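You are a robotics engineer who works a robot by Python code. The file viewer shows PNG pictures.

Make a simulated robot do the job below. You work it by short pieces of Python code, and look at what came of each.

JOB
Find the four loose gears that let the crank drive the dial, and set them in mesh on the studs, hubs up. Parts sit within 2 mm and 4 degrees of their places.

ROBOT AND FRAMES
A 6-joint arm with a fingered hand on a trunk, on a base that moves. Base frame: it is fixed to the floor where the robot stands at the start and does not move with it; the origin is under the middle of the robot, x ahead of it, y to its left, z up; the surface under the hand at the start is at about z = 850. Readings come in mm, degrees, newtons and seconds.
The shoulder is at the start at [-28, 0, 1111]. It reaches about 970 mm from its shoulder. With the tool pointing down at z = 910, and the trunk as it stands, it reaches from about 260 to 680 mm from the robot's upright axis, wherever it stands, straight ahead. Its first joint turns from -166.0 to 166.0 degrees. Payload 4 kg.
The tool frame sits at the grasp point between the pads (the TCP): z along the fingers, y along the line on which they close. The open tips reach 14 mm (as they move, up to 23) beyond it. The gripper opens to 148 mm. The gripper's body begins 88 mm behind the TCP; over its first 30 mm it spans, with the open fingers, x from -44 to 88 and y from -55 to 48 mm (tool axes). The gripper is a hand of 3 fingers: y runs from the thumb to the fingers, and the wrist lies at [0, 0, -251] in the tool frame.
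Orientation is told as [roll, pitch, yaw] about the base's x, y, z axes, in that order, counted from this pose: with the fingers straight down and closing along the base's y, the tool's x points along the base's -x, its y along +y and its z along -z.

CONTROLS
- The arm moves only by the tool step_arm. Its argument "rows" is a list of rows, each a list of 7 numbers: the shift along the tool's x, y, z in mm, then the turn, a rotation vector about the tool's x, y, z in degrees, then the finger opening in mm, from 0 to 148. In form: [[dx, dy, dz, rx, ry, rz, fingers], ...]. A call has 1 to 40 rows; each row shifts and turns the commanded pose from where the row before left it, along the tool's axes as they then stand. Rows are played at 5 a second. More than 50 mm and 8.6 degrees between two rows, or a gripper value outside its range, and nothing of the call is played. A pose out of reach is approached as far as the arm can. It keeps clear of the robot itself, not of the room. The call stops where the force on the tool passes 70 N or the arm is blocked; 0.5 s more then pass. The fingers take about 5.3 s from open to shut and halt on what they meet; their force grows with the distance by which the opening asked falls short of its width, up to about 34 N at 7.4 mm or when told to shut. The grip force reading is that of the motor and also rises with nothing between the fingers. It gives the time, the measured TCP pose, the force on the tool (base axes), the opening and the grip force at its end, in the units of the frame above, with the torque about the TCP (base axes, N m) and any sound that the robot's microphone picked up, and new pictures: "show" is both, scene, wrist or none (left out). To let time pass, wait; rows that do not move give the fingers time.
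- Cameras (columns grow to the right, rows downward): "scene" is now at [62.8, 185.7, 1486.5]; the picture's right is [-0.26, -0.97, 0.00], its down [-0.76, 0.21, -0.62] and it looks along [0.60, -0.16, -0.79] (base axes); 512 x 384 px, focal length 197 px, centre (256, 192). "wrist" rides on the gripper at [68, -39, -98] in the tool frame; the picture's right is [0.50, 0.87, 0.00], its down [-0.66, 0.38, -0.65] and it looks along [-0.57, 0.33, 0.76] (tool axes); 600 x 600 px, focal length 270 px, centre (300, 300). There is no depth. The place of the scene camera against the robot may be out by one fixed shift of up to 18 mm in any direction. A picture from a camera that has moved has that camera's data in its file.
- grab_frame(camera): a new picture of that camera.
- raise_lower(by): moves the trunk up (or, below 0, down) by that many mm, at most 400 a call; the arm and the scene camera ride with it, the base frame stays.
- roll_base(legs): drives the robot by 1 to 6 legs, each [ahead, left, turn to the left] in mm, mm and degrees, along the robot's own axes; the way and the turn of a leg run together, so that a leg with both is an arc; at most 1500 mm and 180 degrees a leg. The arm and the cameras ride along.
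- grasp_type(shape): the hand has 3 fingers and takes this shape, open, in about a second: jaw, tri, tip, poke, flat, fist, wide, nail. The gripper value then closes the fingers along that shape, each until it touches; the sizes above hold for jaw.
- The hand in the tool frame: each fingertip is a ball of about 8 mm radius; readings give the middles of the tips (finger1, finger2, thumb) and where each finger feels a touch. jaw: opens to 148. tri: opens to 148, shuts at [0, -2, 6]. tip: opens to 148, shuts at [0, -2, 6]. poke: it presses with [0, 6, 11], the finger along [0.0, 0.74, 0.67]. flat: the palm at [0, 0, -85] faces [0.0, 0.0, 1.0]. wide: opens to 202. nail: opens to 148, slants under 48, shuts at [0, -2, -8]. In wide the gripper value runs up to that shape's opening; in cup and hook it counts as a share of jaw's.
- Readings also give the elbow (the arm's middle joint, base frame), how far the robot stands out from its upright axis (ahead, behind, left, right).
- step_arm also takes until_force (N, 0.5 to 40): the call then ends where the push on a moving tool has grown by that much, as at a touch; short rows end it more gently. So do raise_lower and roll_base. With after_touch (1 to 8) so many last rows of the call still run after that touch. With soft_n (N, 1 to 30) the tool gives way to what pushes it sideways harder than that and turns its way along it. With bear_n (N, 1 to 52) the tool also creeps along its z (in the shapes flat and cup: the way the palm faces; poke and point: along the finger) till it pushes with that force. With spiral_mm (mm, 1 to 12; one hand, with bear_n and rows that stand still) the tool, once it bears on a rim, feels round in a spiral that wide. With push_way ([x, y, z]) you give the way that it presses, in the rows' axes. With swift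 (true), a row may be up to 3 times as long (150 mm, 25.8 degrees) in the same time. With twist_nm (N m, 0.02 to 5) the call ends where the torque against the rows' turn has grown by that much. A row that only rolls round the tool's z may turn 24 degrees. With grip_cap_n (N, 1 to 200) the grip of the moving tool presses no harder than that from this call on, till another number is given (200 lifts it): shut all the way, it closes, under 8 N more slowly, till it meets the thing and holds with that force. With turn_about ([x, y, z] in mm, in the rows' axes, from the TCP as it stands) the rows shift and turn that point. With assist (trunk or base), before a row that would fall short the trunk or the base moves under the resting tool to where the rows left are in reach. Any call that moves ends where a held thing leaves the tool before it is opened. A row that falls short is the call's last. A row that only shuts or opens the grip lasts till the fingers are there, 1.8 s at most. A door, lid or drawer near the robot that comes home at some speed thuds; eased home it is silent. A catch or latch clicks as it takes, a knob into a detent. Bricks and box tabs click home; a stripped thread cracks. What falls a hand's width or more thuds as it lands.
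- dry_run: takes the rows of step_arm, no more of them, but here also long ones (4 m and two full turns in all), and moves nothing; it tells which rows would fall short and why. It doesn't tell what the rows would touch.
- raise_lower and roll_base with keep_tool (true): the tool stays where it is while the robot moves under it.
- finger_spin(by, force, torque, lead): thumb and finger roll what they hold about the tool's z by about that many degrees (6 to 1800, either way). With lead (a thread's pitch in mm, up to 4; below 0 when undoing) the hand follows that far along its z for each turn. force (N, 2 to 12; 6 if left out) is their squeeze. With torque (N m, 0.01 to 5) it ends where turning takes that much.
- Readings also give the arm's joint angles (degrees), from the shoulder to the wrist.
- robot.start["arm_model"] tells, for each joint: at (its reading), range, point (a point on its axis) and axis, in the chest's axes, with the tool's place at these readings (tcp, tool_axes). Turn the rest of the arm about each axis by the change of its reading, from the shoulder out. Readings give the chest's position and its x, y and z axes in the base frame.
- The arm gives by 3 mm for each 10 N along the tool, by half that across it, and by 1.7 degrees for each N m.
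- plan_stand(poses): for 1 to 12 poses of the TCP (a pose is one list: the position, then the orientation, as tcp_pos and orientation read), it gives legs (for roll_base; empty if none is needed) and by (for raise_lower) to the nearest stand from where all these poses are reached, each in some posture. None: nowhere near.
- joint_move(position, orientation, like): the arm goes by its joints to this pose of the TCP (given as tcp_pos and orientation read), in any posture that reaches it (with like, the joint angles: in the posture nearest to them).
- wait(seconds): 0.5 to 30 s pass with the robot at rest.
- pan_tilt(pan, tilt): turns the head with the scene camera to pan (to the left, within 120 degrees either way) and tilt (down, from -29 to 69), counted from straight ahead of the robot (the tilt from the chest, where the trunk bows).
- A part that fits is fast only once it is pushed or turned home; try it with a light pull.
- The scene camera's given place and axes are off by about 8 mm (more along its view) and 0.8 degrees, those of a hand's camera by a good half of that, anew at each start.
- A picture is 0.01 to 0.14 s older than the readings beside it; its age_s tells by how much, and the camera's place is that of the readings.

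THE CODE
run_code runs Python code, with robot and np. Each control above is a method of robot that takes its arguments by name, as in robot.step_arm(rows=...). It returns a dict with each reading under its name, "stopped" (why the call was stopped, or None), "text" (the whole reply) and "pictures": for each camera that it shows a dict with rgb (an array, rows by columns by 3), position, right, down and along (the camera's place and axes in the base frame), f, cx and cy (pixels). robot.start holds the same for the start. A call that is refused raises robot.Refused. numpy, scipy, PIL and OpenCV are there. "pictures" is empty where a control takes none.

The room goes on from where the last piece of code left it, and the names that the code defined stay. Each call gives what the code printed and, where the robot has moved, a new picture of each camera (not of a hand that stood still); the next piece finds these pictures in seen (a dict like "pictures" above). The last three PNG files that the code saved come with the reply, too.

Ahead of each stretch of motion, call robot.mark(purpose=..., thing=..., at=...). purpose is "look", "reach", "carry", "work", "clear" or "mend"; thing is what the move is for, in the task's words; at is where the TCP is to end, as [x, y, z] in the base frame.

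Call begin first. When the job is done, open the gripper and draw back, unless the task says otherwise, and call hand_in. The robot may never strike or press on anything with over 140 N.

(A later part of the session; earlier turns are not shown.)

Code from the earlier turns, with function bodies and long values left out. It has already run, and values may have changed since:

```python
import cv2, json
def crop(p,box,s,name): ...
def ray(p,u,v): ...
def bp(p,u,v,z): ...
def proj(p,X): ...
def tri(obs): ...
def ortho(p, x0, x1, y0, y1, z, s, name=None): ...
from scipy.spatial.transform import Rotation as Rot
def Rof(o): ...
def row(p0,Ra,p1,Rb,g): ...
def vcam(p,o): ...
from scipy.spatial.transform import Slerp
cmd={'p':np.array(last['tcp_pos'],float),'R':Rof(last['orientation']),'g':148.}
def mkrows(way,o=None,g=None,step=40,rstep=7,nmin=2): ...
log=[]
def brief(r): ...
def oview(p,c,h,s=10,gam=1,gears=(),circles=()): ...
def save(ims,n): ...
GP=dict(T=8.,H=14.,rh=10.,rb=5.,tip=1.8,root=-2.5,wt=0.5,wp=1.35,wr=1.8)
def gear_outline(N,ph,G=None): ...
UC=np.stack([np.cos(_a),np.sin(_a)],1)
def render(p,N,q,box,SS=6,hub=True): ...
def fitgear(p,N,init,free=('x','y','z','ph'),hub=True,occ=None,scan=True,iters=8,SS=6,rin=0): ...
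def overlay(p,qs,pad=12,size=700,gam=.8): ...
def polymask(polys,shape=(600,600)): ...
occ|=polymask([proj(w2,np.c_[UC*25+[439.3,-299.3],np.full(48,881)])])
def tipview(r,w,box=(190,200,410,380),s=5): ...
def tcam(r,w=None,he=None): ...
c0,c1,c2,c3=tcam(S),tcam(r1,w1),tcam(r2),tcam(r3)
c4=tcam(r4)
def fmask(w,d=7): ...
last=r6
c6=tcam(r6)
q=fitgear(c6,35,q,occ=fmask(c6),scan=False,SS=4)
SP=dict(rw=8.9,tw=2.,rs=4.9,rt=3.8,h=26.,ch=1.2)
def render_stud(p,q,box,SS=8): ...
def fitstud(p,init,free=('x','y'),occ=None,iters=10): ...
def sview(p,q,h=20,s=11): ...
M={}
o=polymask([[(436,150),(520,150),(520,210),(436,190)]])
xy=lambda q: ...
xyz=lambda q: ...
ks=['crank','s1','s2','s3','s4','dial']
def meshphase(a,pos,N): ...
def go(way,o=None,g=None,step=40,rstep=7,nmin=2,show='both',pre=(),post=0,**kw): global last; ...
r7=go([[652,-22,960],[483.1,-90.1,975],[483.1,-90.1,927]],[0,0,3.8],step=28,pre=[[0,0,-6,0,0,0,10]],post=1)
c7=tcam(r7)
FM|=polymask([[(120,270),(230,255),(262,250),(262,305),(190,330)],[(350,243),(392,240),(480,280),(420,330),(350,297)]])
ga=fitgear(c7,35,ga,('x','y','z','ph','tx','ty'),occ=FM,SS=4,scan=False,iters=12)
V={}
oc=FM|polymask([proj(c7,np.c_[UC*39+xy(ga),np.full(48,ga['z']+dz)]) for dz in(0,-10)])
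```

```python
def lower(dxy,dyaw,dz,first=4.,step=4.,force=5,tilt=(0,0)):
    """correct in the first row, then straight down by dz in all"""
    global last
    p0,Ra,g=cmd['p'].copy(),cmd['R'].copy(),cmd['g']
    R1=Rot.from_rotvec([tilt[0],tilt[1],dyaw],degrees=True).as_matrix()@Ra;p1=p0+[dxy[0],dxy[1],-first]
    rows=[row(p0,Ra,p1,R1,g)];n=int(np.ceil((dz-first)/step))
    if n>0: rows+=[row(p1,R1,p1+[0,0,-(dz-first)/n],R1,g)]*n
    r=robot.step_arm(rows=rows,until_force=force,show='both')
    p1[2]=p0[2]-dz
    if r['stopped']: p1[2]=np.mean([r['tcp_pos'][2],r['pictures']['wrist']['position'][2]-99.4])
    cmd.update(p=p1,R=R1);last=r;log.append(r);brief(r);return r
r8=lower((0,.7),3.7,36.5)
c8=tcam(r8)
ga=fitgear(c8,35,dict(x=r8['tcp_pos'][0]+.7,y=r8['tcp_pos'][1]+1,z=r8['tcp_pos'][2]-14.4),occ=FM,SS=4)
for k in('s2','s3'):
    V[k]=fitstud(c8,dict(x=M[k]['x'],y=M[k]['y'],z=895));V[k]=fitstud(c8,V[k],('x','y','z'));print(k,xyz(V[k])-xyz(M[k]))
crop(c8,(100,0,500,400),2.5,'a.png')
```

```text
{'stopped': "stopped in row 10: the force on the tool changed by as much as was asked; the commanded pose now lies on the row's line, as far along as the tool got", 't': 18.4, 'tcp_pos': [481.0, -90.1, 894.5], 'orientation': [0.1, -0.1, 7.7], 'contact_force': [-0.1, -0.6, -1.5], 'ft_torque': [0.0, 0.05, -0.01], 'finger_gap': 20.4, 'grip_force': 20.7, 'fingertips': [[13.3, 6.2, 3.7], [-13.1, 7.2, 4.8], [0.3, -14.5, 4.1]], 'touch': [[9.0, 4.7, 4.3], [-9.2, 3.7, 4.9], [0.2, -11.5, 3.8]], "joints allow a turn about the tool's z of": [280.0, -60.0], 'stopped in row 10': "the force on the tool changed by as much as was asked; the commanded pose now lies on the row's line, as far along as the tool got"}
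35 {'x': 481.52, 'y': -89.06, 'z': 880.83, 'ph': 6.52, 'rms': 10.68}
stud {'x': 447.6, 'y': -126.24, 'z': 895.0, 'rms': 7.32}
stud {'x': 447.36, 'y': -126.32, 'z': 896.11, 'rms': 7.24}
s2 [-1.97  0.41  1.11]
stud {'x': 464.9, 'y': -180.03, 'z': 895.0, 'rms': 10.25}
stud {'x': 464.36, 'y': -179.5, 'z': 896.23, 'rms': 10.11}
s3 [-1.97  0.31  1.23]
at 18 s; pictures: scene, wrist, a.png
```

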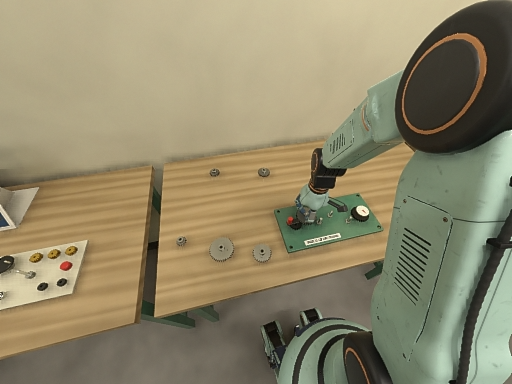

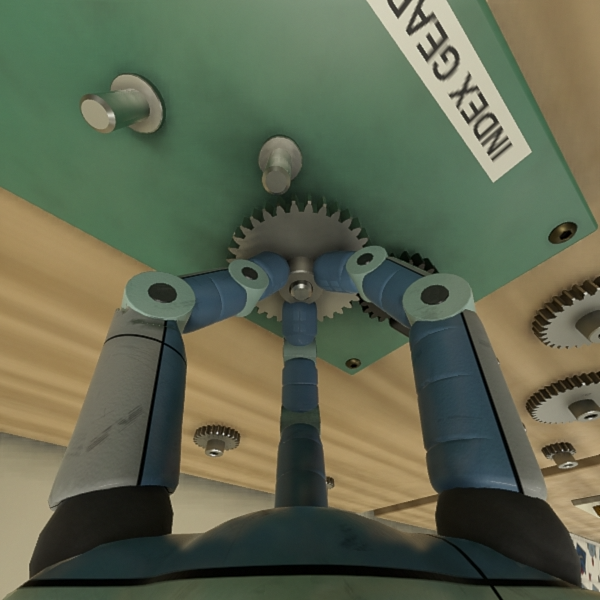

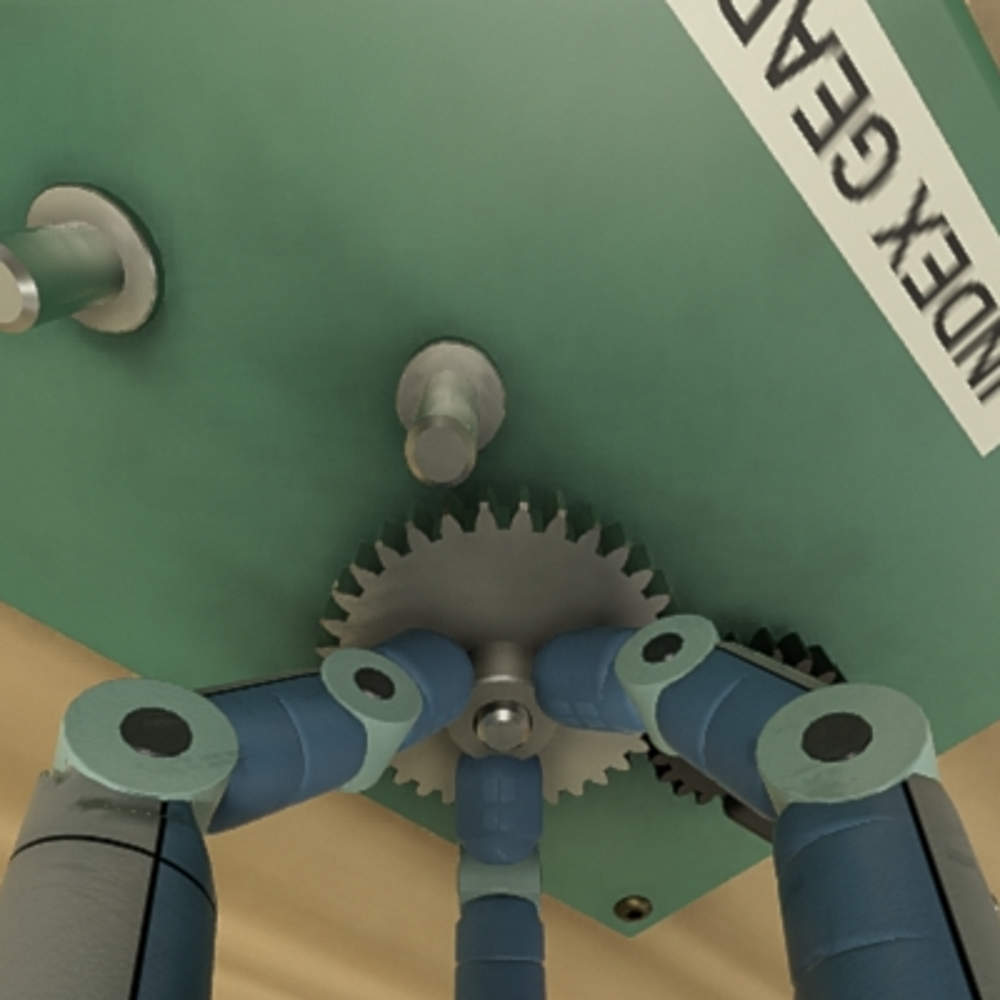

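```python
robot.mark(purpose="clear",thing="35-tooth gear",at=[483,-89,930])
r9=robot.step_arm(rows=[[0,0,0,0,0,0,34]],show='both');cmd['g']=34;brief(r9)
c9=tcam(r9)
FO=fmask(c4,9);FO[:200]=0
FO|=polymask([[(100,268),(205,250),(245,245),(245,305),(170,330)],[(368,238),(410,233),(500,280),(430,325),(368,292)]])
ga=fitgear(c9,35,dict(x=r9['tcp_pos'][0]+.7,y=r9['tcp_pos'][1]+1,z=r9['tcp_pos'][2]-14.8),occ=FO,SS=4)
for k in('s2','s3'):
    V[k]=fitstud(c9,dict(x=M[k]['x'],y=M[k]['y'],z=895));V[k]=fitstud(c9,V[k],('x','y','z'));print(k,xyz(V[k])-xyz(M[k]))
save(overlay(c9,ga,pad=70,size=1000,gam=.6),'a.png')
```

```text
{'stopped': None, 't': 19.7, 'tcp_pos': [481.6, -89.6, 893.6], 'orientation': [0.0, -0.1, 7.7], 'contact_force': [-0.5, -0.2, 0.9], 'mean force': [-0.51, -0.09, 1.95], 'ft_torque': [0.02, 0.0, 0.02], 'finger_gap': 35.9, 'grip_force': 19.1, 'fingertips': [[17.8, 10.7, 3.5], [-18.9, 11.1, 3.7], [0.2, -23.4, 4.6]], "joints allow a turn about the tool's z of": [280.0, -60.0]}
35 {'x': 481.15, 'y': -88.42, 'z': 879.94, 'ph': 6.73, 'rms': 12.65}
stud {'x': 447.19, 'y': -125.58, 'z': 895.0, 'rms': 6.66}
stud {'x': 447.27, 'y': -125.55, 'z': 894.56, 'rms': 6.63}
s2 [-2.07  1.18 -0.44]
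stud {'x': 464.25, 'y': -178.85, 'z': 895.0, 'rms': 10.04}
stud {'x': 464.2, 'y': -178.81, 'z': 895.11, 'rms': 10.05}
s3 [-2.13  1.    0.11]
at 20 s; pictures: scene, wrist, a.png
```

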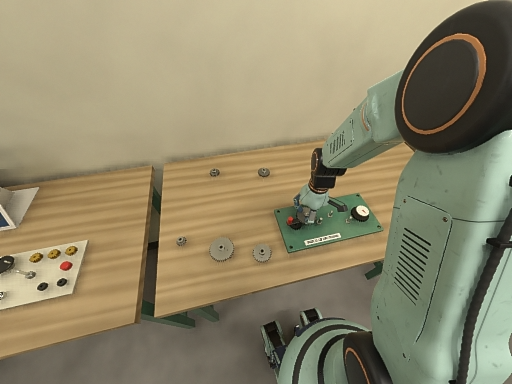

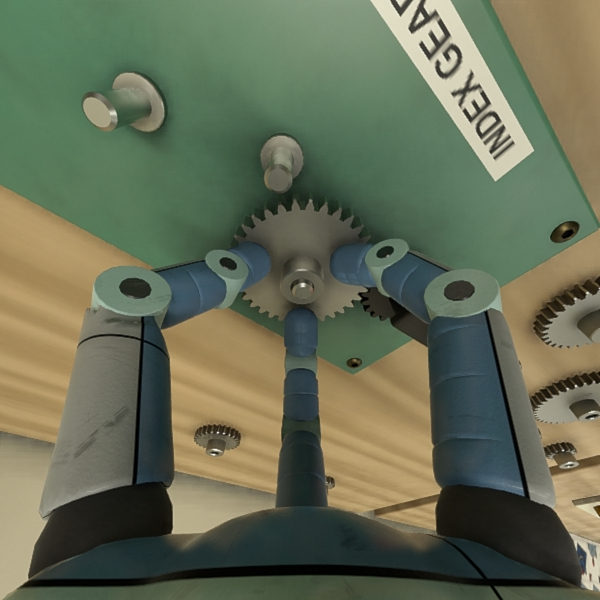

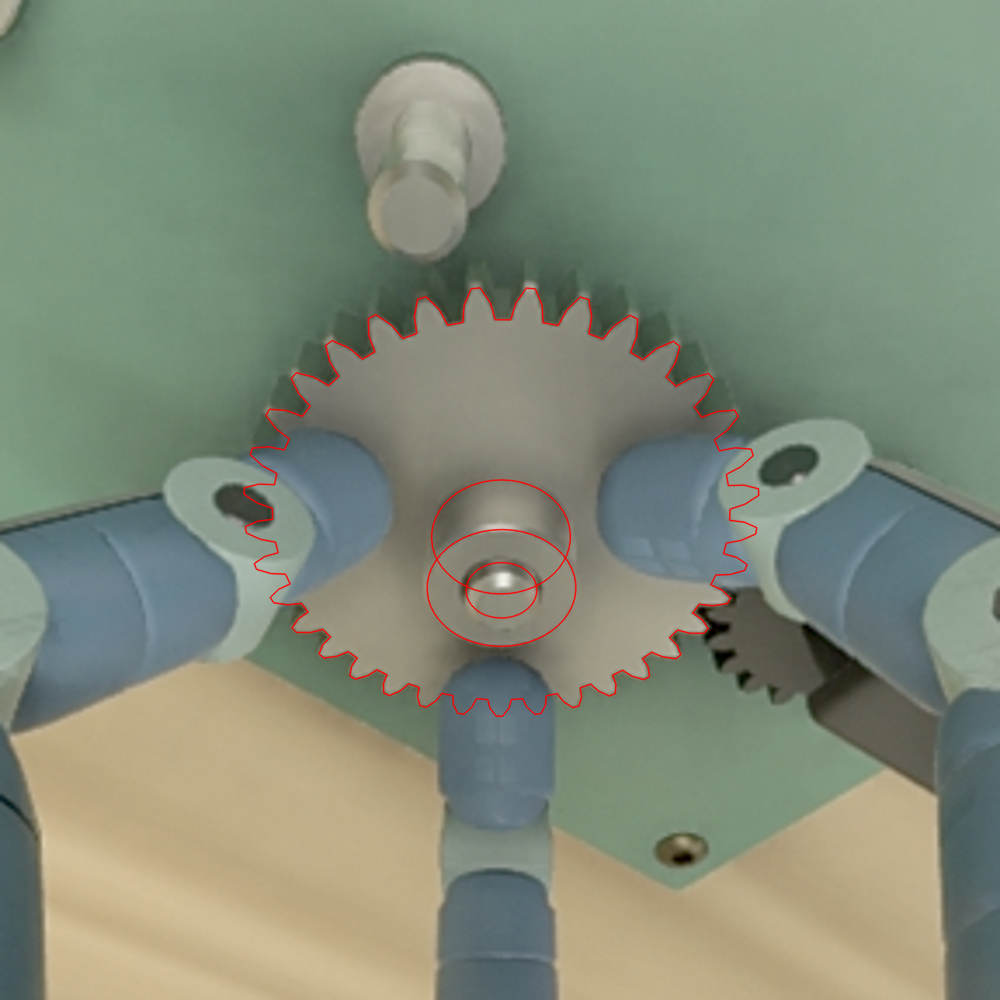

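```python
M['g35']=dict(ga,x=M['s1']['x'],y=M['s1']['y'])
robot.mark(purpose="reach",thing="15-tooth gear",at=[513,357.4,875])
p=cmd['p']
r10=go([[p[0],p[1],1030],[513,357.4,1010],[513,357.4,900]],[0,0,8],g=38,step=42,pre=[[0,0,-10,0,0,0,34],[0,0,-22,0,0,0,38]],post=1)
c10=tcam(r10)
gb=fitgear(c10,15,dict(x=513,y=357.4,z=859.3),occ=FO,SS=4)
save(overlay(c10,gb,pad=50,size=900),'a.png')
```

```text
{'stopped': None, 't': 23.7, 'tcp_pos': [510.7, 358.3, 900.5], 'orientation': [-0.1, -0.1, 8.1], 'contact_force': [0.1, -0.7, -0.4], 'ft_torque': [0.01, -0.02, 0.04], 'finger_gap': 39.0, 'grip_force': 0.1, 'fingertips': [[24.0, 14.3, 5.9], [-24.2, 13.9, 5.9], [0.8, -26.4, 5.3]], "joints allow a turn about the tool's z of": [220.0, -120.0]}
15 {'x': 512.18, 'y': 357.45, 'z': 858.79, 'ph': 4.95, 'rms': 8.59}
at 24 s; pictures: scene, wrist, a.png
```

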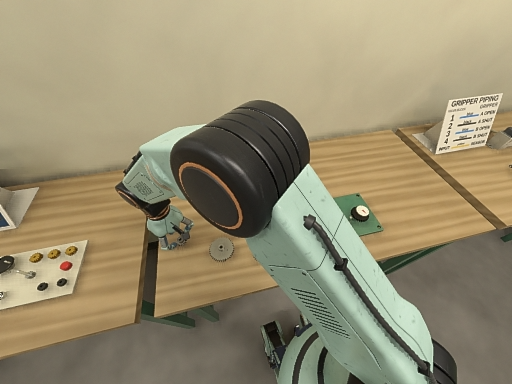

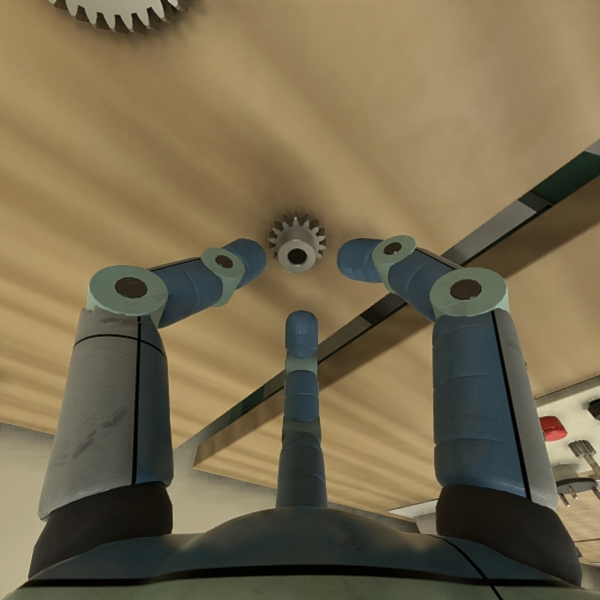

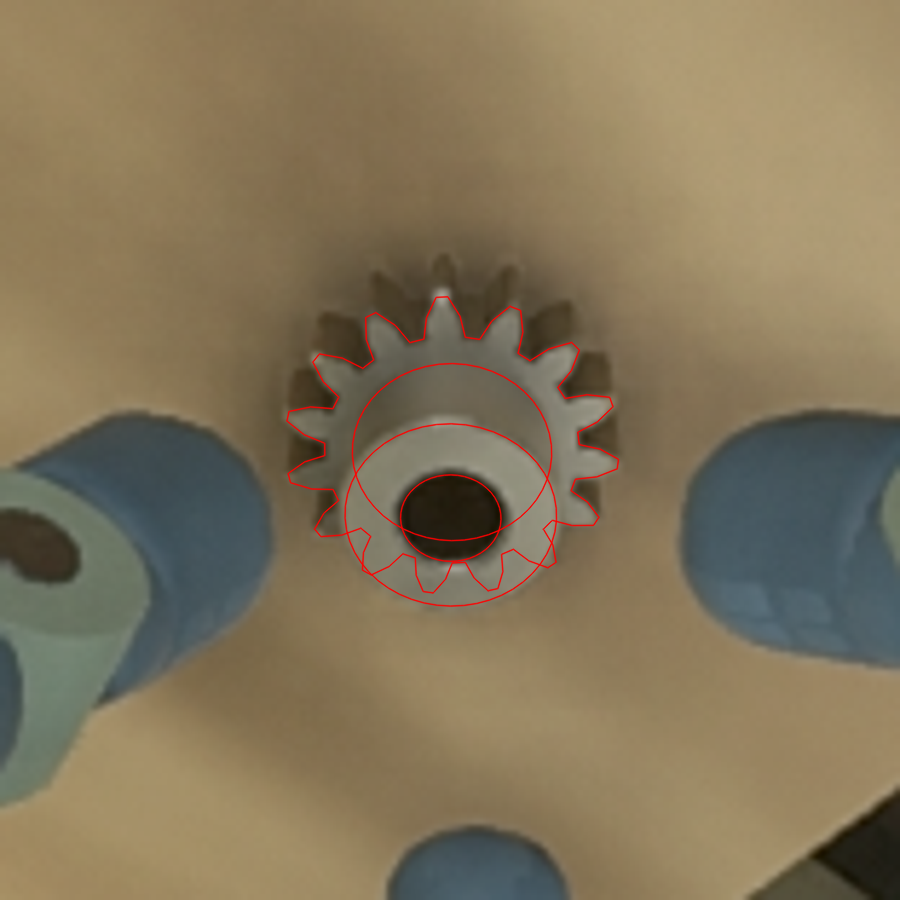

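```python
def grip(cap=20):
    global last
    r=robot.step_arm(rows=[[0,0,0,0,0,0,10]]*2,grip_cap_n=cap,show='both');cmd['g']=10;last=r;brief(r);return r
r11=go([[514,355.6,873.8]],g=33,step=9,until_force=6)
r12=grip(16);c12=tcam(r12)
gb=fitgear(c12,15,dict(x=r12['tcp_pos'][0]+.5,y=r12['tcp_pos'][1]+1,z=r12['tcp_pos'][2]-14.6),occ=FM,SS=4);print(xyz(gb)-r12['tcp_pos'])
save(overlay(c12,gb,pad=50,size=900),'a.png')
print(meshphase(M['g35'],xy(M['s2']),15))
```

```text
{'stopped': None, 't': 25.1, 'tcp_pos': [512.9, 358.0, 873.2], 'orientation': [-0.1, -0.1, 8.2], 'contact_force': [0.0, -0.4, -0.2], 'ft_torque': [0.0, 0.0, 0.03], 'finger_gap': 33.2, 'grip_force': 0.0, 'fingertips': [[21.0, 13.2, 6.3], [-21.3, 11.4, 6.3], [0.2, -24.2, 5.6]], "joints allow a turn about the tool's z of": [220.0, -120.0]}
{'stopped': None, 't': 26.6, 'tcp_pos': [512.9, 358.0, 873.3], 'orientation': [-0.1, -0.1, 8.2], 'contact_force': [-0.7, 0.1, -0.7], 'mean force': [-0.11, -0.19, 0.22], 'ft_torque': [0.03, 0.02, 0.02], 'finger_gap': 22.5, 'grip_force': 13.6, 'fingertips': [[13.4, 7.9, 4.6], [-12.3, 6.4, 4.0], [0.5, -16.8, 5.8]], 'touch': [[8.2, 4.5, 5.0], [-8.1, 3.9, 4.1], [-0.3, -11.6, 5.5]], "joints allow a turn about the tool's z of": [220.0, -120.0]}
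15 {'x': 513.05, 'y': 358.34, 'z': 859.46, 'ph': 2.22, 'rms': 9.5}
[  0.15   0.34 -13.84]
23.198283717673917
at 27 s; pictures: scene, wrist, a.png
```

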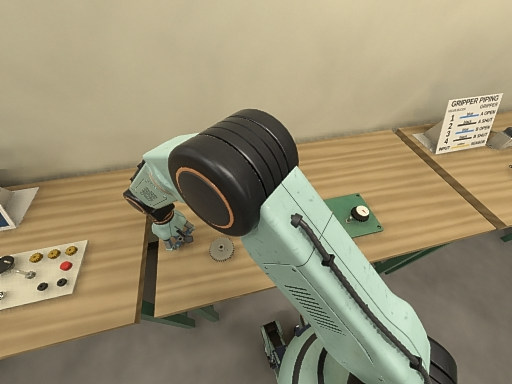

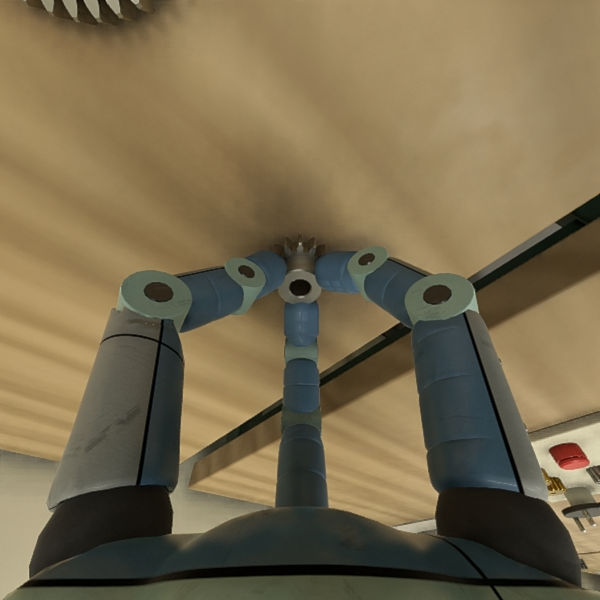

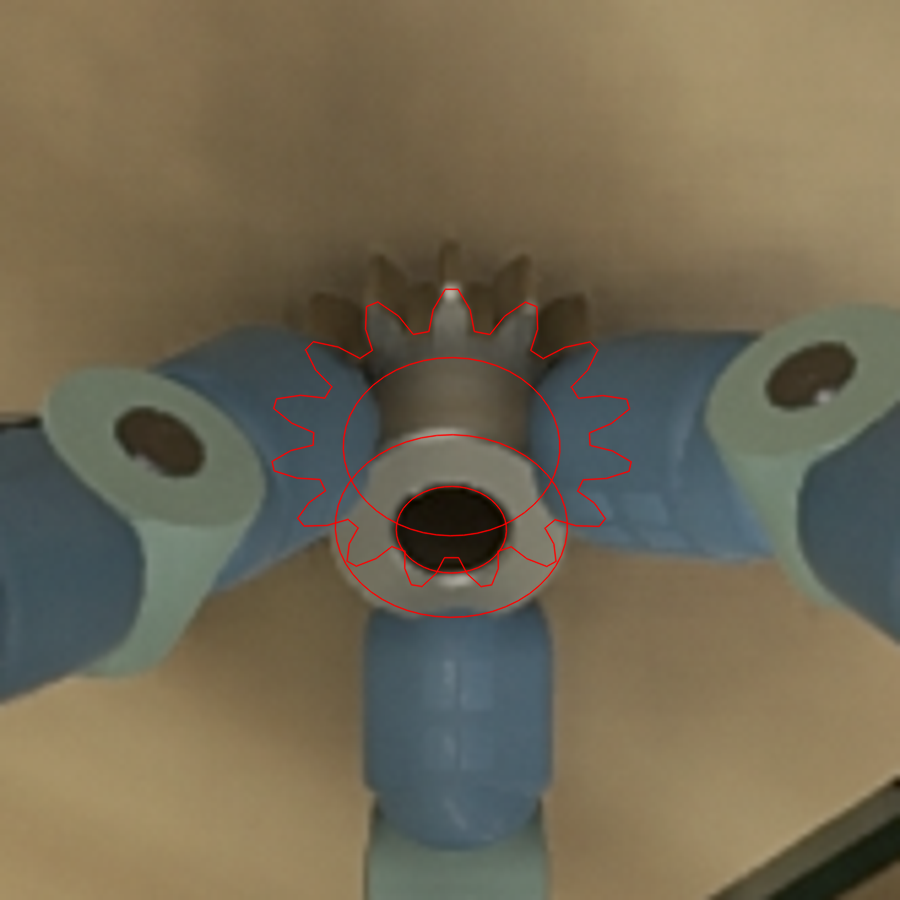

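```python
GP.update(rh=10.5,rb=5.)
robot.mark(purpose="carry",thing="15-tooth gear",at=[449,-126.8,893])
p=cmd['p']
r13=go([[p[0],p[1],1000],[449,-126.8,1045],[449,-126.8,926]],[0,0,8],step=38,pre=[[0,0,-6,0,0,0,10]],post=1)
c13=tcam(r13)
def locate(c,ks,occ=None):
    ds=[]
    for k in ks:
        v=fitstud(c,dict(x=M[k]['x']-1,y=M[k]['y']+.5,z=895.5),occ=occ);v=fitstud(c,v,('x','y','z'),occ=occ);ds.append(xyz(v)-xyz(M[k]));V[k]=v;print(k,ds[-1])
    return np.mean(ds,0)
gb=fitgear(c13,15,dict(x=r13['tcp_pos'][0]+.5,y=r13['tcp_pos'][1]+.6,z=r13['tcp_pos'][2]-14),occ=FM,SS=4);print(xyz(gb)-r13['tcp_pos'])
d=locate(c13,['s3','s4'],FM)
print('to go',xy(M['s2'])+d[:2]-xy(gb))
save(overlay(c13,[gb,dict(M['g35'],x=M['s1']['x']+d[0],y=M['s1']['y']+d[1],z=879.5+d[2])],pad=30,size=900),'a.png')
```

```text
{'stopped': None, 't': 30.9, 'tcp_pos': [446.9, -126.6, 925.4], 'orientation': [0.0, -0.1, 8.2], 'contact_force': [0.3, 0.2, -0.6], 'ft_torque': [-0.02, 0.01, 0.01], 'finger_gap': 22.5, 'grip_force': 16.0, 'fingertips': [[12.8, 8.2, 4.1], [-12.3, 6.4, 4.0], [-0.1, -16.7, 4.6]], 'touch': [[9.1, 4.7, 3.7], [-7.9, 3.6, 3.4], [0.1, -10.8, 3.8]], "joints allow a turn about the tool's z of": [290.0, -50.0]}
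15 {'x': 447.27, 'y': -126.19, 'z': 911.27, 'ph': 1.28, 'rms': 12.39}
[  0.37   0.41 -14.13]
stud {'x': 465.59, 'y': -178.28, 'z': 895.5, 'rms': 10.5}
stud {'x': 465.41, 'y': -178.27, 'z': 895.83, 'rms': 10.47}
s3 [-0.93  1.55  0.83]
stud {'x': 425.73, 'y': -230.54, 'z': 895.5, 'rms': 10.08}
stud {'x': 425.92, 'y': -230.83, 'z': 894.76, 'rms': 9.98}
s4 [-0.56  1.36 -0.24]
to go [1.32 0.92]
at 31 s; pictures: scene, wrist, a.png
```

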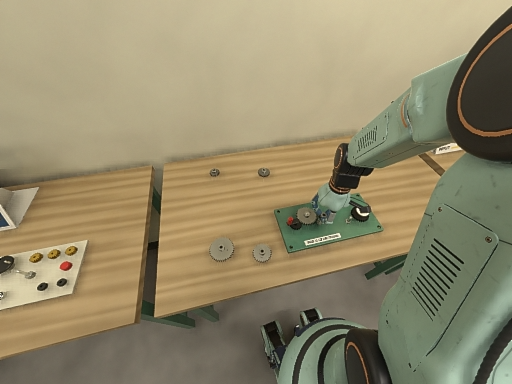

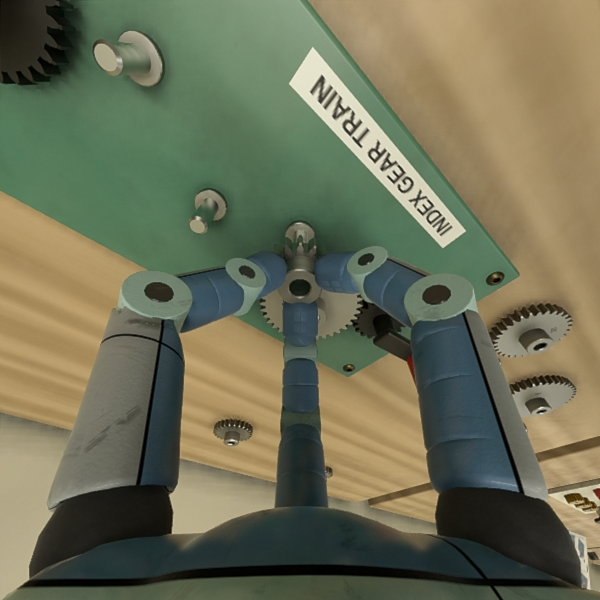

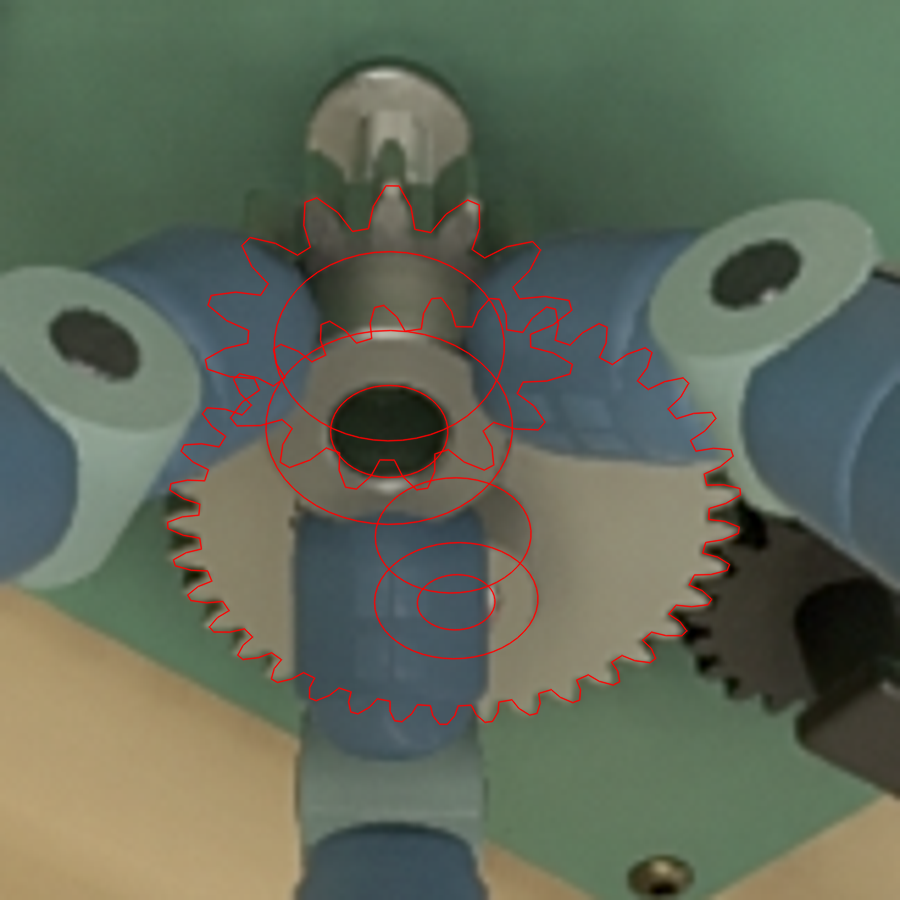

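```python
r14=lower((1.1,.9),-1.5,33.5,first=3,force=4)
c14=tcam(r14)
gb=fitgear(c14,15,dict(x=r14['tcp_pos'][0]+.4,y=r14['tcp_pos'][1]+.4,z=r14['tcp_pos'][2]-14),occ=FM,SS=4);print(xyz(gb)-r14['tcp_pos'])
d=locate(c14,['s3','s4'],FM)
print('gear in map',xyz(gb)-d,xy(M['s2']))
save(overlay(c14,[gb,dict(M['g35'],x=M['s1']['x']+d[0],y=M['s1']['y']+d[1],z=879.5+d[2])],pad=30,size=900),'a.png')
```

```text
{'stopped': "stopped in row 9: the force on the tool changed by as much as was asked; the commanded pose now lies on the row's line, as far along as the tool got", 't': 33.5, 'tcp_pos': [448.0, -125.4, 892.9], 'orientation': [0.0, 0.0, 6.6], 'contact_force': [0.9, 0.1, 1.5], 'ft_torque': [0.02, -0.02, -0.02], 'finger_gap': 23.3, 'grip_force': 16.3, 'fingertips': [[12.8, 8.2, 4.1], [-12.3, 6.4, 4.0], [0.8, -15.6, 3.6]], 'touch': [[9.7, 5.7, 4.5], [-8.1, 4.1, 4.1], [0.3, -11.1, 4.3]], "joints allow a turn about the tool's z of": [290.0, -50.0], 'stopped in row 9': "the force on the tool changed by as much as was asked; the commanded pose now lies on the row's line, as far along as the tool got"}
15 {'x': 448.35, 'y': -124.96, 'z': 878.91, 'ph': -0.35, 'rms': 16.65}
[  0.35   0.44 -13.99]
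stud {'x': 465.55, 'y': -178.6, 'z': 895.5, 'rms': 13.87}
stud {'x': 465.38, 'y': -178.58, 'z': 895.71, 'rms': 13.8}
s3 [-0.95  1.23  0.71]
stud {'x': 425.51, 'y': -230.82, 'z': 895.5, 'rms': 13.85}
stud {'x': 425.36, 'y': -230.61, 'z': 895.9, 'rms': 13.87}
s4 [-1.12  1.58  0.9 ]
gear in map [ 449.38 -126.37  878.11] [ 449.34 -126.72]
at 33 s; pictures: scene, wrist, a.png
```

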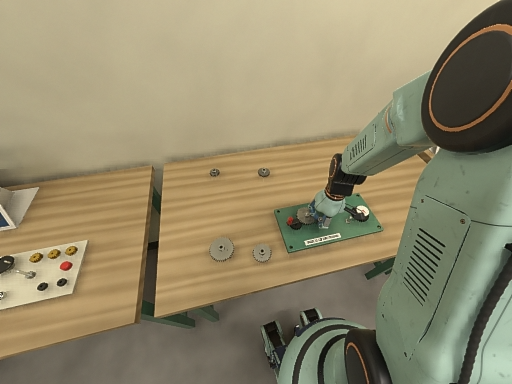

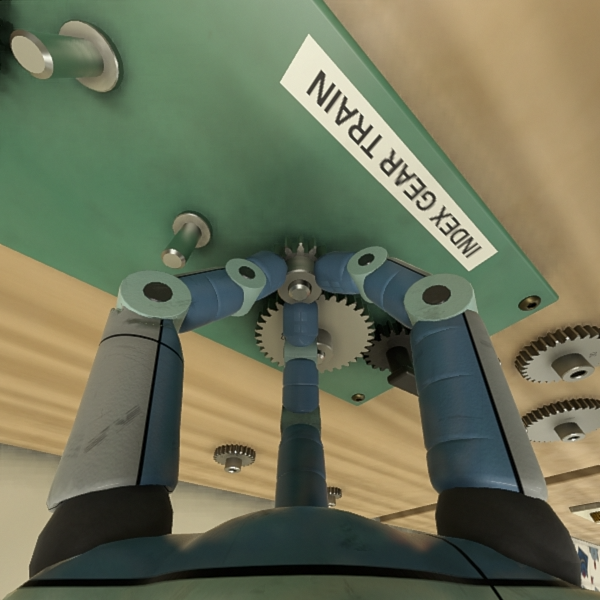

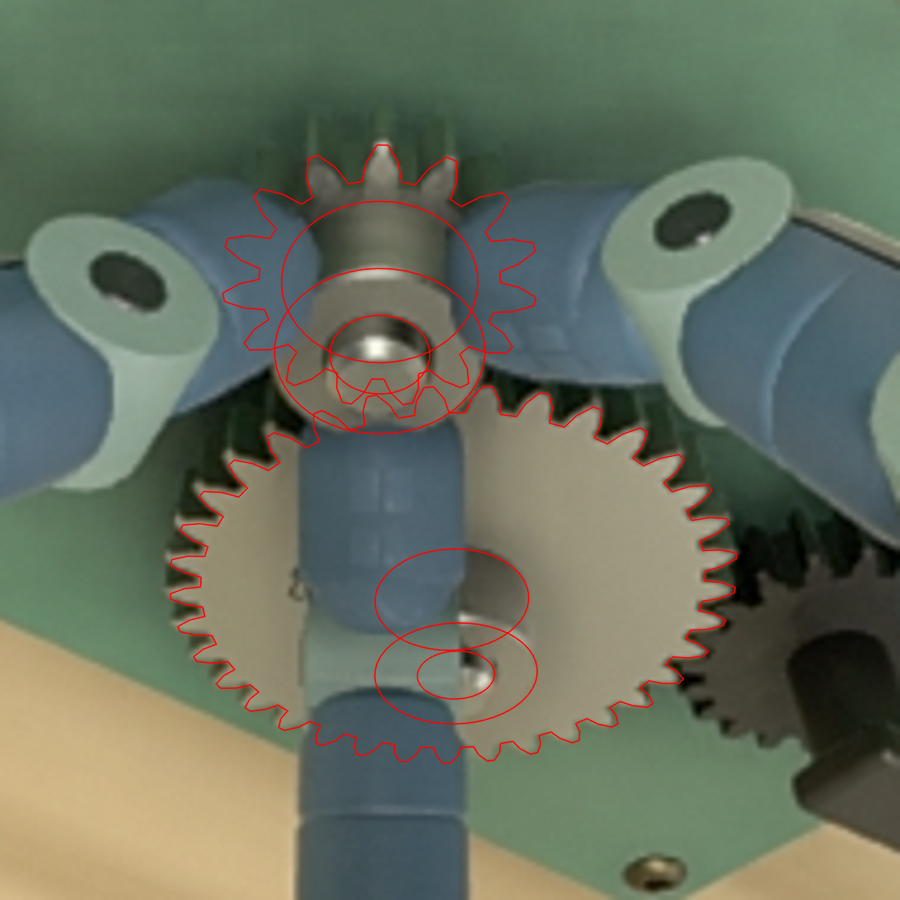

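```python
robot.mark(purpose="clear",thing="15-tooth gear",at=[450,-126,925])
r15=robot.step_arm(rows=[[0,0,0,0,0,0,29]],show='both');cmd['g']=29;brief(r15);c15=tcam(r15)
assert r15['finger_gap']>26
robot.mark(purpose="reach",thing="40-tooth gear",at=[449.5,227.5,874])
p=cmd['p']
r16=go([[p[0],p[1],1030],[449.5,227.5,1020],[449.5,227.5,900]],[0,0,0],g=36,step=42,pre=[[0,0,-10,0,0,0,36],[0,0,-22,0,0,0,36]],post=1)
c16=tcam(r16)
gb=fitgear(c15,15,dict(x=r15['tcp_pos'][0]+.4,y=r15['tcp_pos'][1]+.4,z=r15['tcp_pos'][2]-14),occ=FM|FO,SS=4)
gc=fitgear(c16,40,dict(x=448.5,y=228.4,z=859.3),occ=FO,SS=4);print(xyz(gc)-r16['tcp_pos'])
save([overlay(c15,gb,pad=30),overlay(c16,gc)],'a.png')
```

```text
{'stopped': None, 't': 34.4, 'tcp_pos': [448.1, -125.5, 892.8], 'orientation': [0.0, 0.0, 6.6], 'contact_force': [0.4, 0.6, 1.0], 'mean force': [0.21, 0.07, 0.86], 'ft_torque': [-0.02, -0.01, -0.04], 'finger_gap': 27.9, 'grip_force': 0.0, 'fingertips': [[15.2, 8.7, 4.7], [-15.7, 7.7, 4.3], [-0.4, -18.9, 4.1]], 'touch': [None, [-10.7, 6.0, 9.8], None], "joints allow a turn about the tool's z of": [290.0, -50.0]}
{'stopped': None, 't': 37.9, 'tcp_pos': [445.9, 226.3, 898.8], 'orientation': [0.1, -0.1, 0.0], 'contact_force': [-0.3, -0.1, 0.1], 'ft_torque': [0.01, -0.02, -0.01], 'finger_gap': 36.1, 'grip_force': 0.1, 'fingertips': [[21.5, 12.8, 5.8], [-22.2, 12.8, 5.3], [0.2, -26.4, 4.7]], "joints allow a turn about the tool's z of": [220.0, -120.0]}
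15 {'x': 447.99, 'y': -125.33, 'z': 880.57, 'ph': 0.62, 'rms': 15.05}
40 {'x': 447.81, 'y': 228.08, 'z': 859.14, 'ph': 5.62, 'rms': 6.99}
[  1.91   1.78 -39.66]
at 38 s; pictures: scene, wrist, a.png
```

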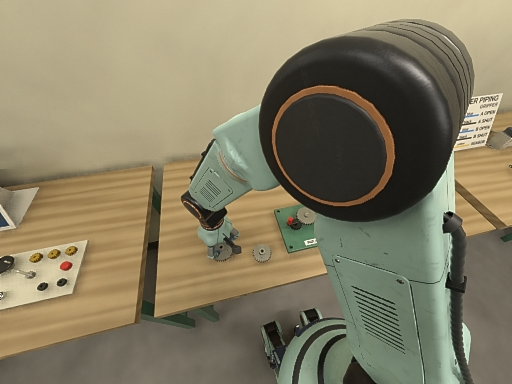

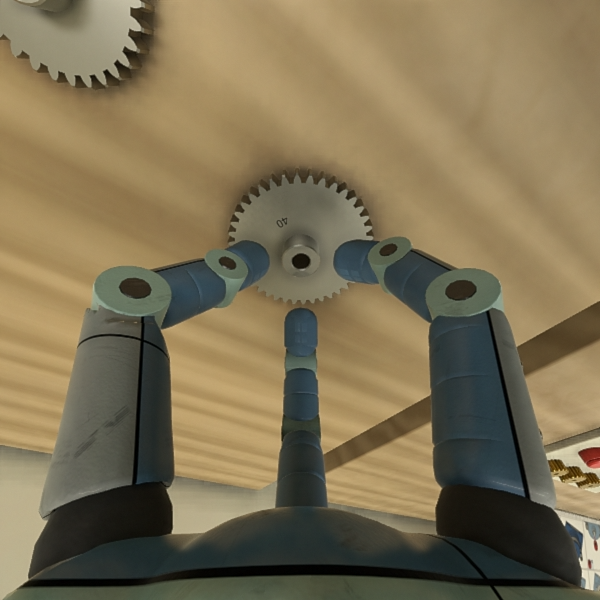

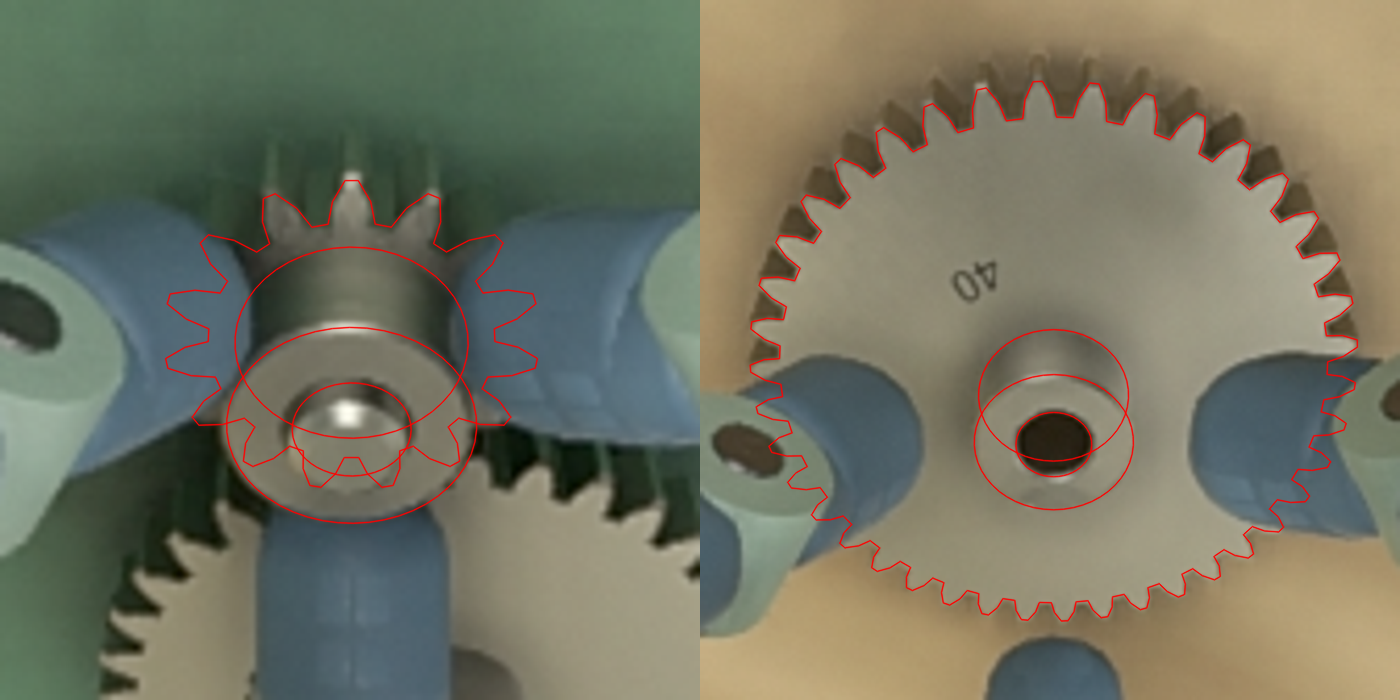

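```python
M['g15']=dict(gb,x=M['s2']['x'],y=M['s2']['y'],z=879.5,ph=0.4)
r17=go([cmd['p']+[1.5,1.1,-25.1]],g=31,step=9,until_force=8)
r18=grip(18);c18=tcam(r18)
gc=fitgear(c18,40,dict(x=r18['tcp_pos'][0]+.5,y=r18['tcp_pos'][1]+.7,z=r18['tcp_pos'][2]-14.6),occ=FM,SS=4);print(xyz(gc)-r18['tcp_pos'])
save(overlay(c18,gc,size=900),'a.png')
p25=meshphase(M['dial'],xy(M['s4']),25)
print('40 to mesh with 15',meshphase(M['g15'],xy(M['s3']),40),'25 for dial',p25,'40 for 25',meshphase(dict(M['s4'],N=25,ph=p25),xy(M['s3']),40))
```

```text
{'stopped': None, 't': 39.4, 'tcp_pos': [449.3, 227.7, 875.9], 'orientation': [0.1, -0.1, 0.0], 'contact_force': [0.8, -0.1, -0.1], 'ft_torque': [0.04, -0.01, -0.01], 'finger_gap': 31.7, 'grip_force': 0.1, 'fingertips': [[20.2, 11.4, 4.7], [-20.1, 12.2, 5.9], [0.1, -22.5, 5.1]], "joints allow a turn about the tool's z of": [220.0, -120.0]}
{'stopped': None, 't': 40.4, 'tcp_pos': [449.4, 227.7, 875.4], 'orientation': [0.1, -0.1, 0.0], 'contact_force': [0.5, 0.2, -1.7], 'mean force': [0.06, 0.06, 0.1], 'ft_torque': [-0.03, -0.04, 0.0], 'finger_gap': 22.3, 'grip_force': 12.5, 'fingertips': [[13.9, 8.8, 3.9], [-11.7, 6.9, 4.3], [0.6, -17.2, 4.9]], 'touch': [[10.3, 5.2, 4.4], [-7.4, 3.3, 4.0], [0.9, -11.8, 5.1]], "joints allow a turn about the tool's z of": [220.0, -120.0]}
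40 {'x': 448.32, 'y': 227.99, 'z': 860.25, 'ph': 5.34, 'rms': 8.59}
[ -1.08   0.29 -15.15]
40 to mesh with 15 4.009469987278578 25 for dial 4.80115746680349 40 for 25 6.188397750943238
at 40 s; pictures: scene, wrist, a.png
```

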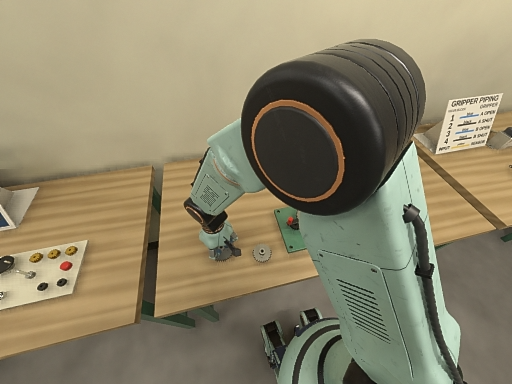

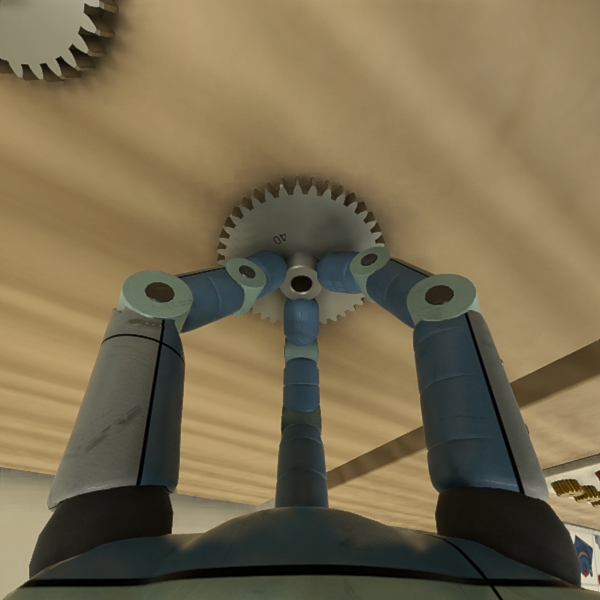

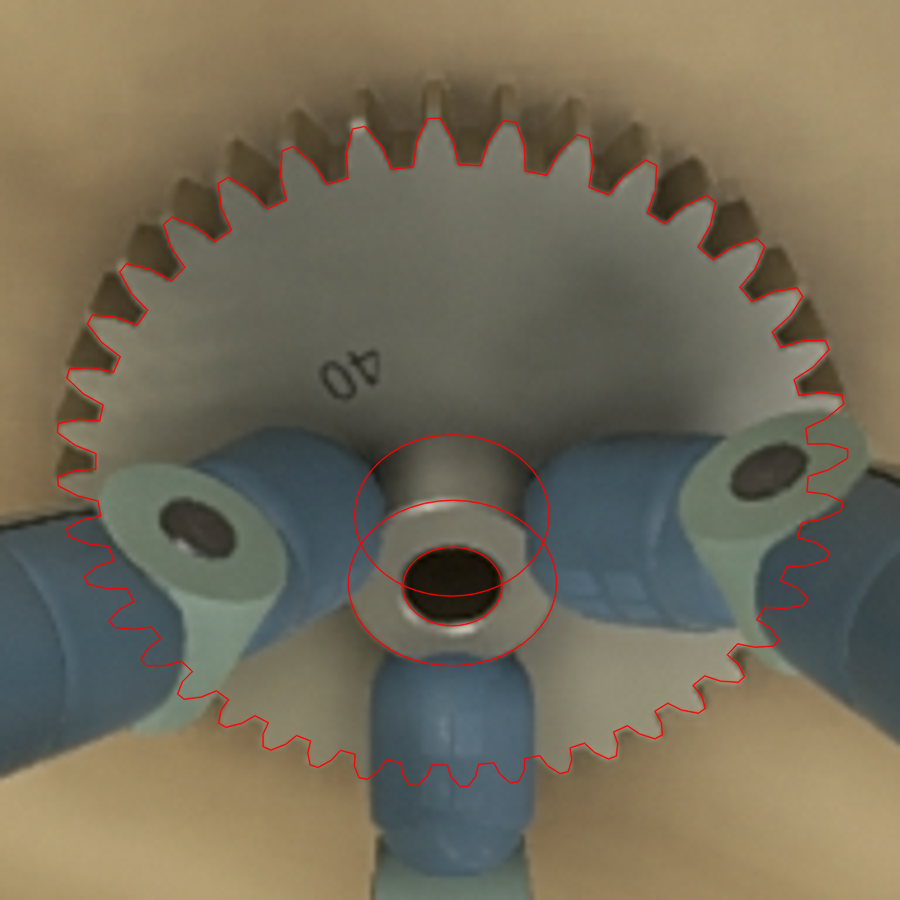

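```python
robot.mark(purpose="carry",thing="40-tooth gear",at=[467,-179.5,894])
r19=go([cmd['p']+[0,0,12]],step=6,pre=[[0,0,0,0,0,0,10]],grip_cap_n=20);c19=tcam(r19)
gc=fitgear(c19,40,dict(x=r19['tcp_pos'][0],y=r19['tcp_pos'][1]+.5,z=r19['tcp_pos'][2]-15),occ=FM,SS=4)
gc=fitgear(c19,40,gc,('x','y','z','ph','tx','ty'),occ=FM,SS=4,scan=False);print(xyz(gc)-r19['tcp_pos'])
save(overlay(c19,gc,size=900),'a.png')
```

```text
{'stopped': None, 't': 41.7, 'tcp_pos': [449.5, 228.8, 886.8], 'orientation': [0.1, -0.1, 0.0], 'contact_force': [-0.2, 0.5, -3.7], 'ft_torque': [0.0, -0.02, 0.02], 'finger_gap': 21.1, 'grip_force': 19.9, 'fingertips': [[13.9, 8.5, 5.4], [-11.2, 6.4, 5.1], [0.6, -17.2, 4.9]], 'touch': [[10.9, 5.3, 4.8], [-5.6, 3.9, 3.4], [1.1, -12.4, 5.0]], "joints allow a turn about the tool's z of": [220.0, -120.0]}
40 {'x': 448.11, 'y': 228.8, 'z': 870.53, 'ph': 6.09, 'rms': 8.35}
40 {'x': 448.21, 'y': 228.9, 'z': 870.62, 'ph': 6.16, 'tx': 0.66, 'ty': -0.47, 'rms': 8.26}
[ -1.29   0.1  -16.18]
at 42 s; pictures: scene, wrist, a.png
```

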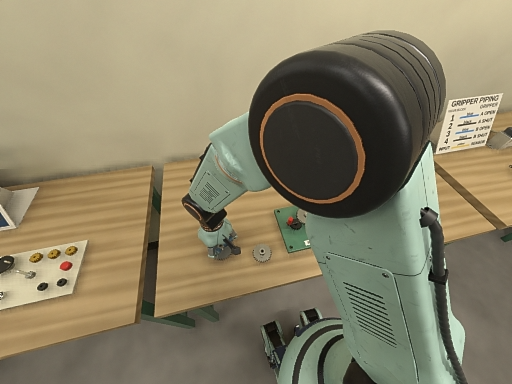

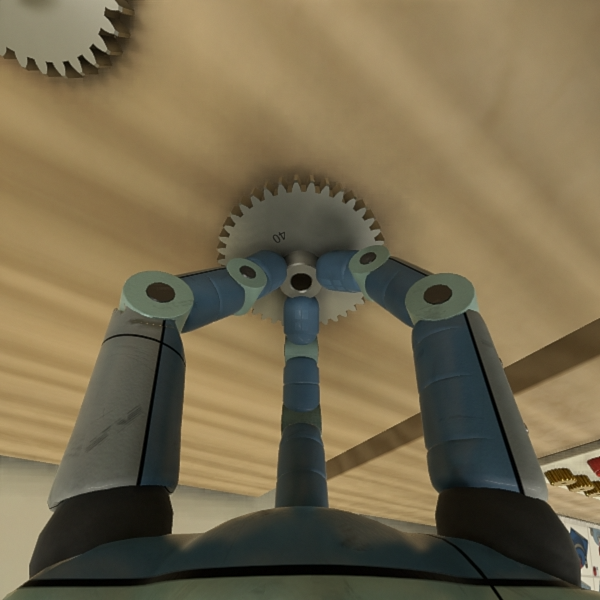

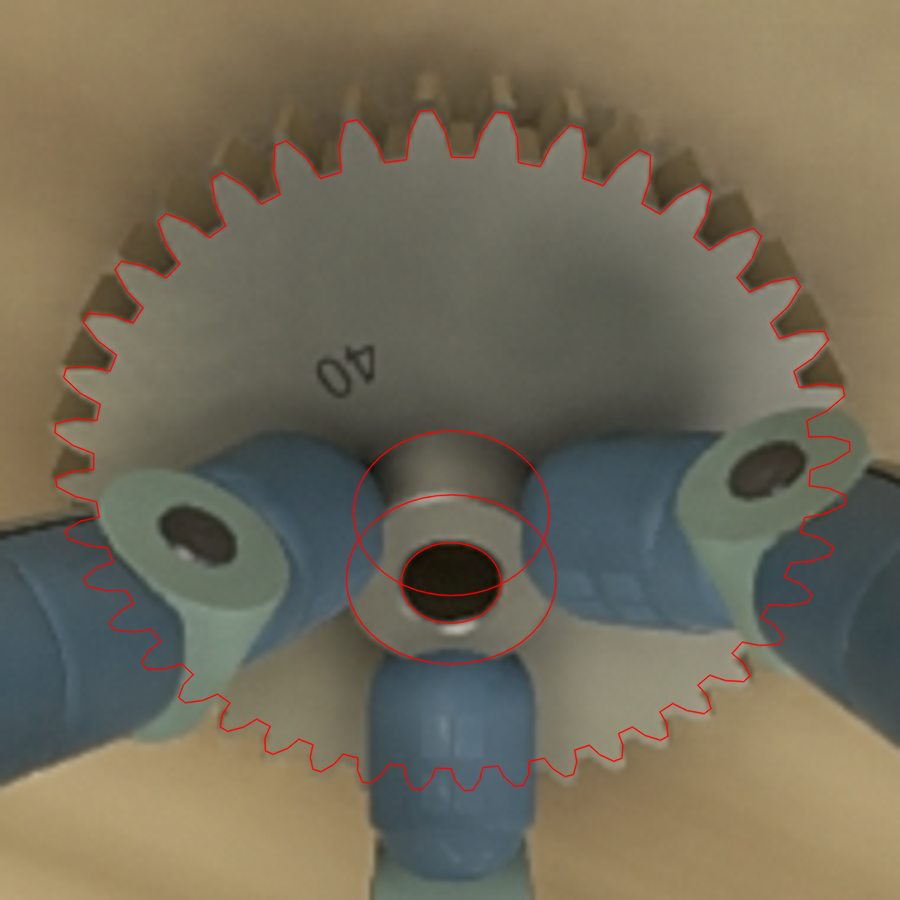

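```python
r20=robot.wait(seconds=1.0);brief(r20);w=robot.grab_frame(camera='wrist')['pictures']['wrist'];c20=tcam(r20,w)
g_=fitgear(c20,40,dict(gc,z=r20['tcp_pos'][2]-16.2),('x','y','z','ph','tx','ty'),occ=FM,SS=4,scan=False);print(xyz(g_)-r20['tcp_pos'])
def bore(c):
    I=c['rgb'][268:300,285:318].astype(float).mean(2);wt=np.clip(70-I,0,25);v,u=np.mgrid[268:300,285:318];return (u*wt).sum()/wt.sum(),(v*wt).sum()/wt.sum()
for c in(c6,c7,c12,c13,c18,c19,c20):print(np.round(bore(c),2))
```

```text
{'stopped': None, 't': 42.7, 'tcp_pos': [449.6, 228.6, 886.8], 'orientation': [0.1, -0.1, 0.0], 'contact_force': [0.8, -0.2, -3.9], 'mean force': [-0.3, 0.04, -3.77], 'ft_torque': [0.02, 0.0, -0.01], 'finger_gap': 21.1, 'grip_force': 20.6, 'fingertips': [[13.9, 8.5, 5.4], [-11.2, 6.4, 5.1], [0.6, -17.2, 4.9]], 'touch': [[11.2, 4.8, 5.0], [-5.7, 4.0, 3.9], [0.8, -12.7, 4.9]]}
40 {'x': 448.33, 'y': 228.78, 'z': 870.58, 'ph': 6.26, 'tx': 0.9, 'ty': -0.58, 'rms': 8.49}
[ -1.27   0.18 -16.22]
[301.17 284.65]
[301.34 284.79]
[300.77 283.35]
[301.27 283.81]
[301.02 283.51]
[300.54 283.87]
[300.57 283.43]
at 43 s; pictures: scene, wrist
```

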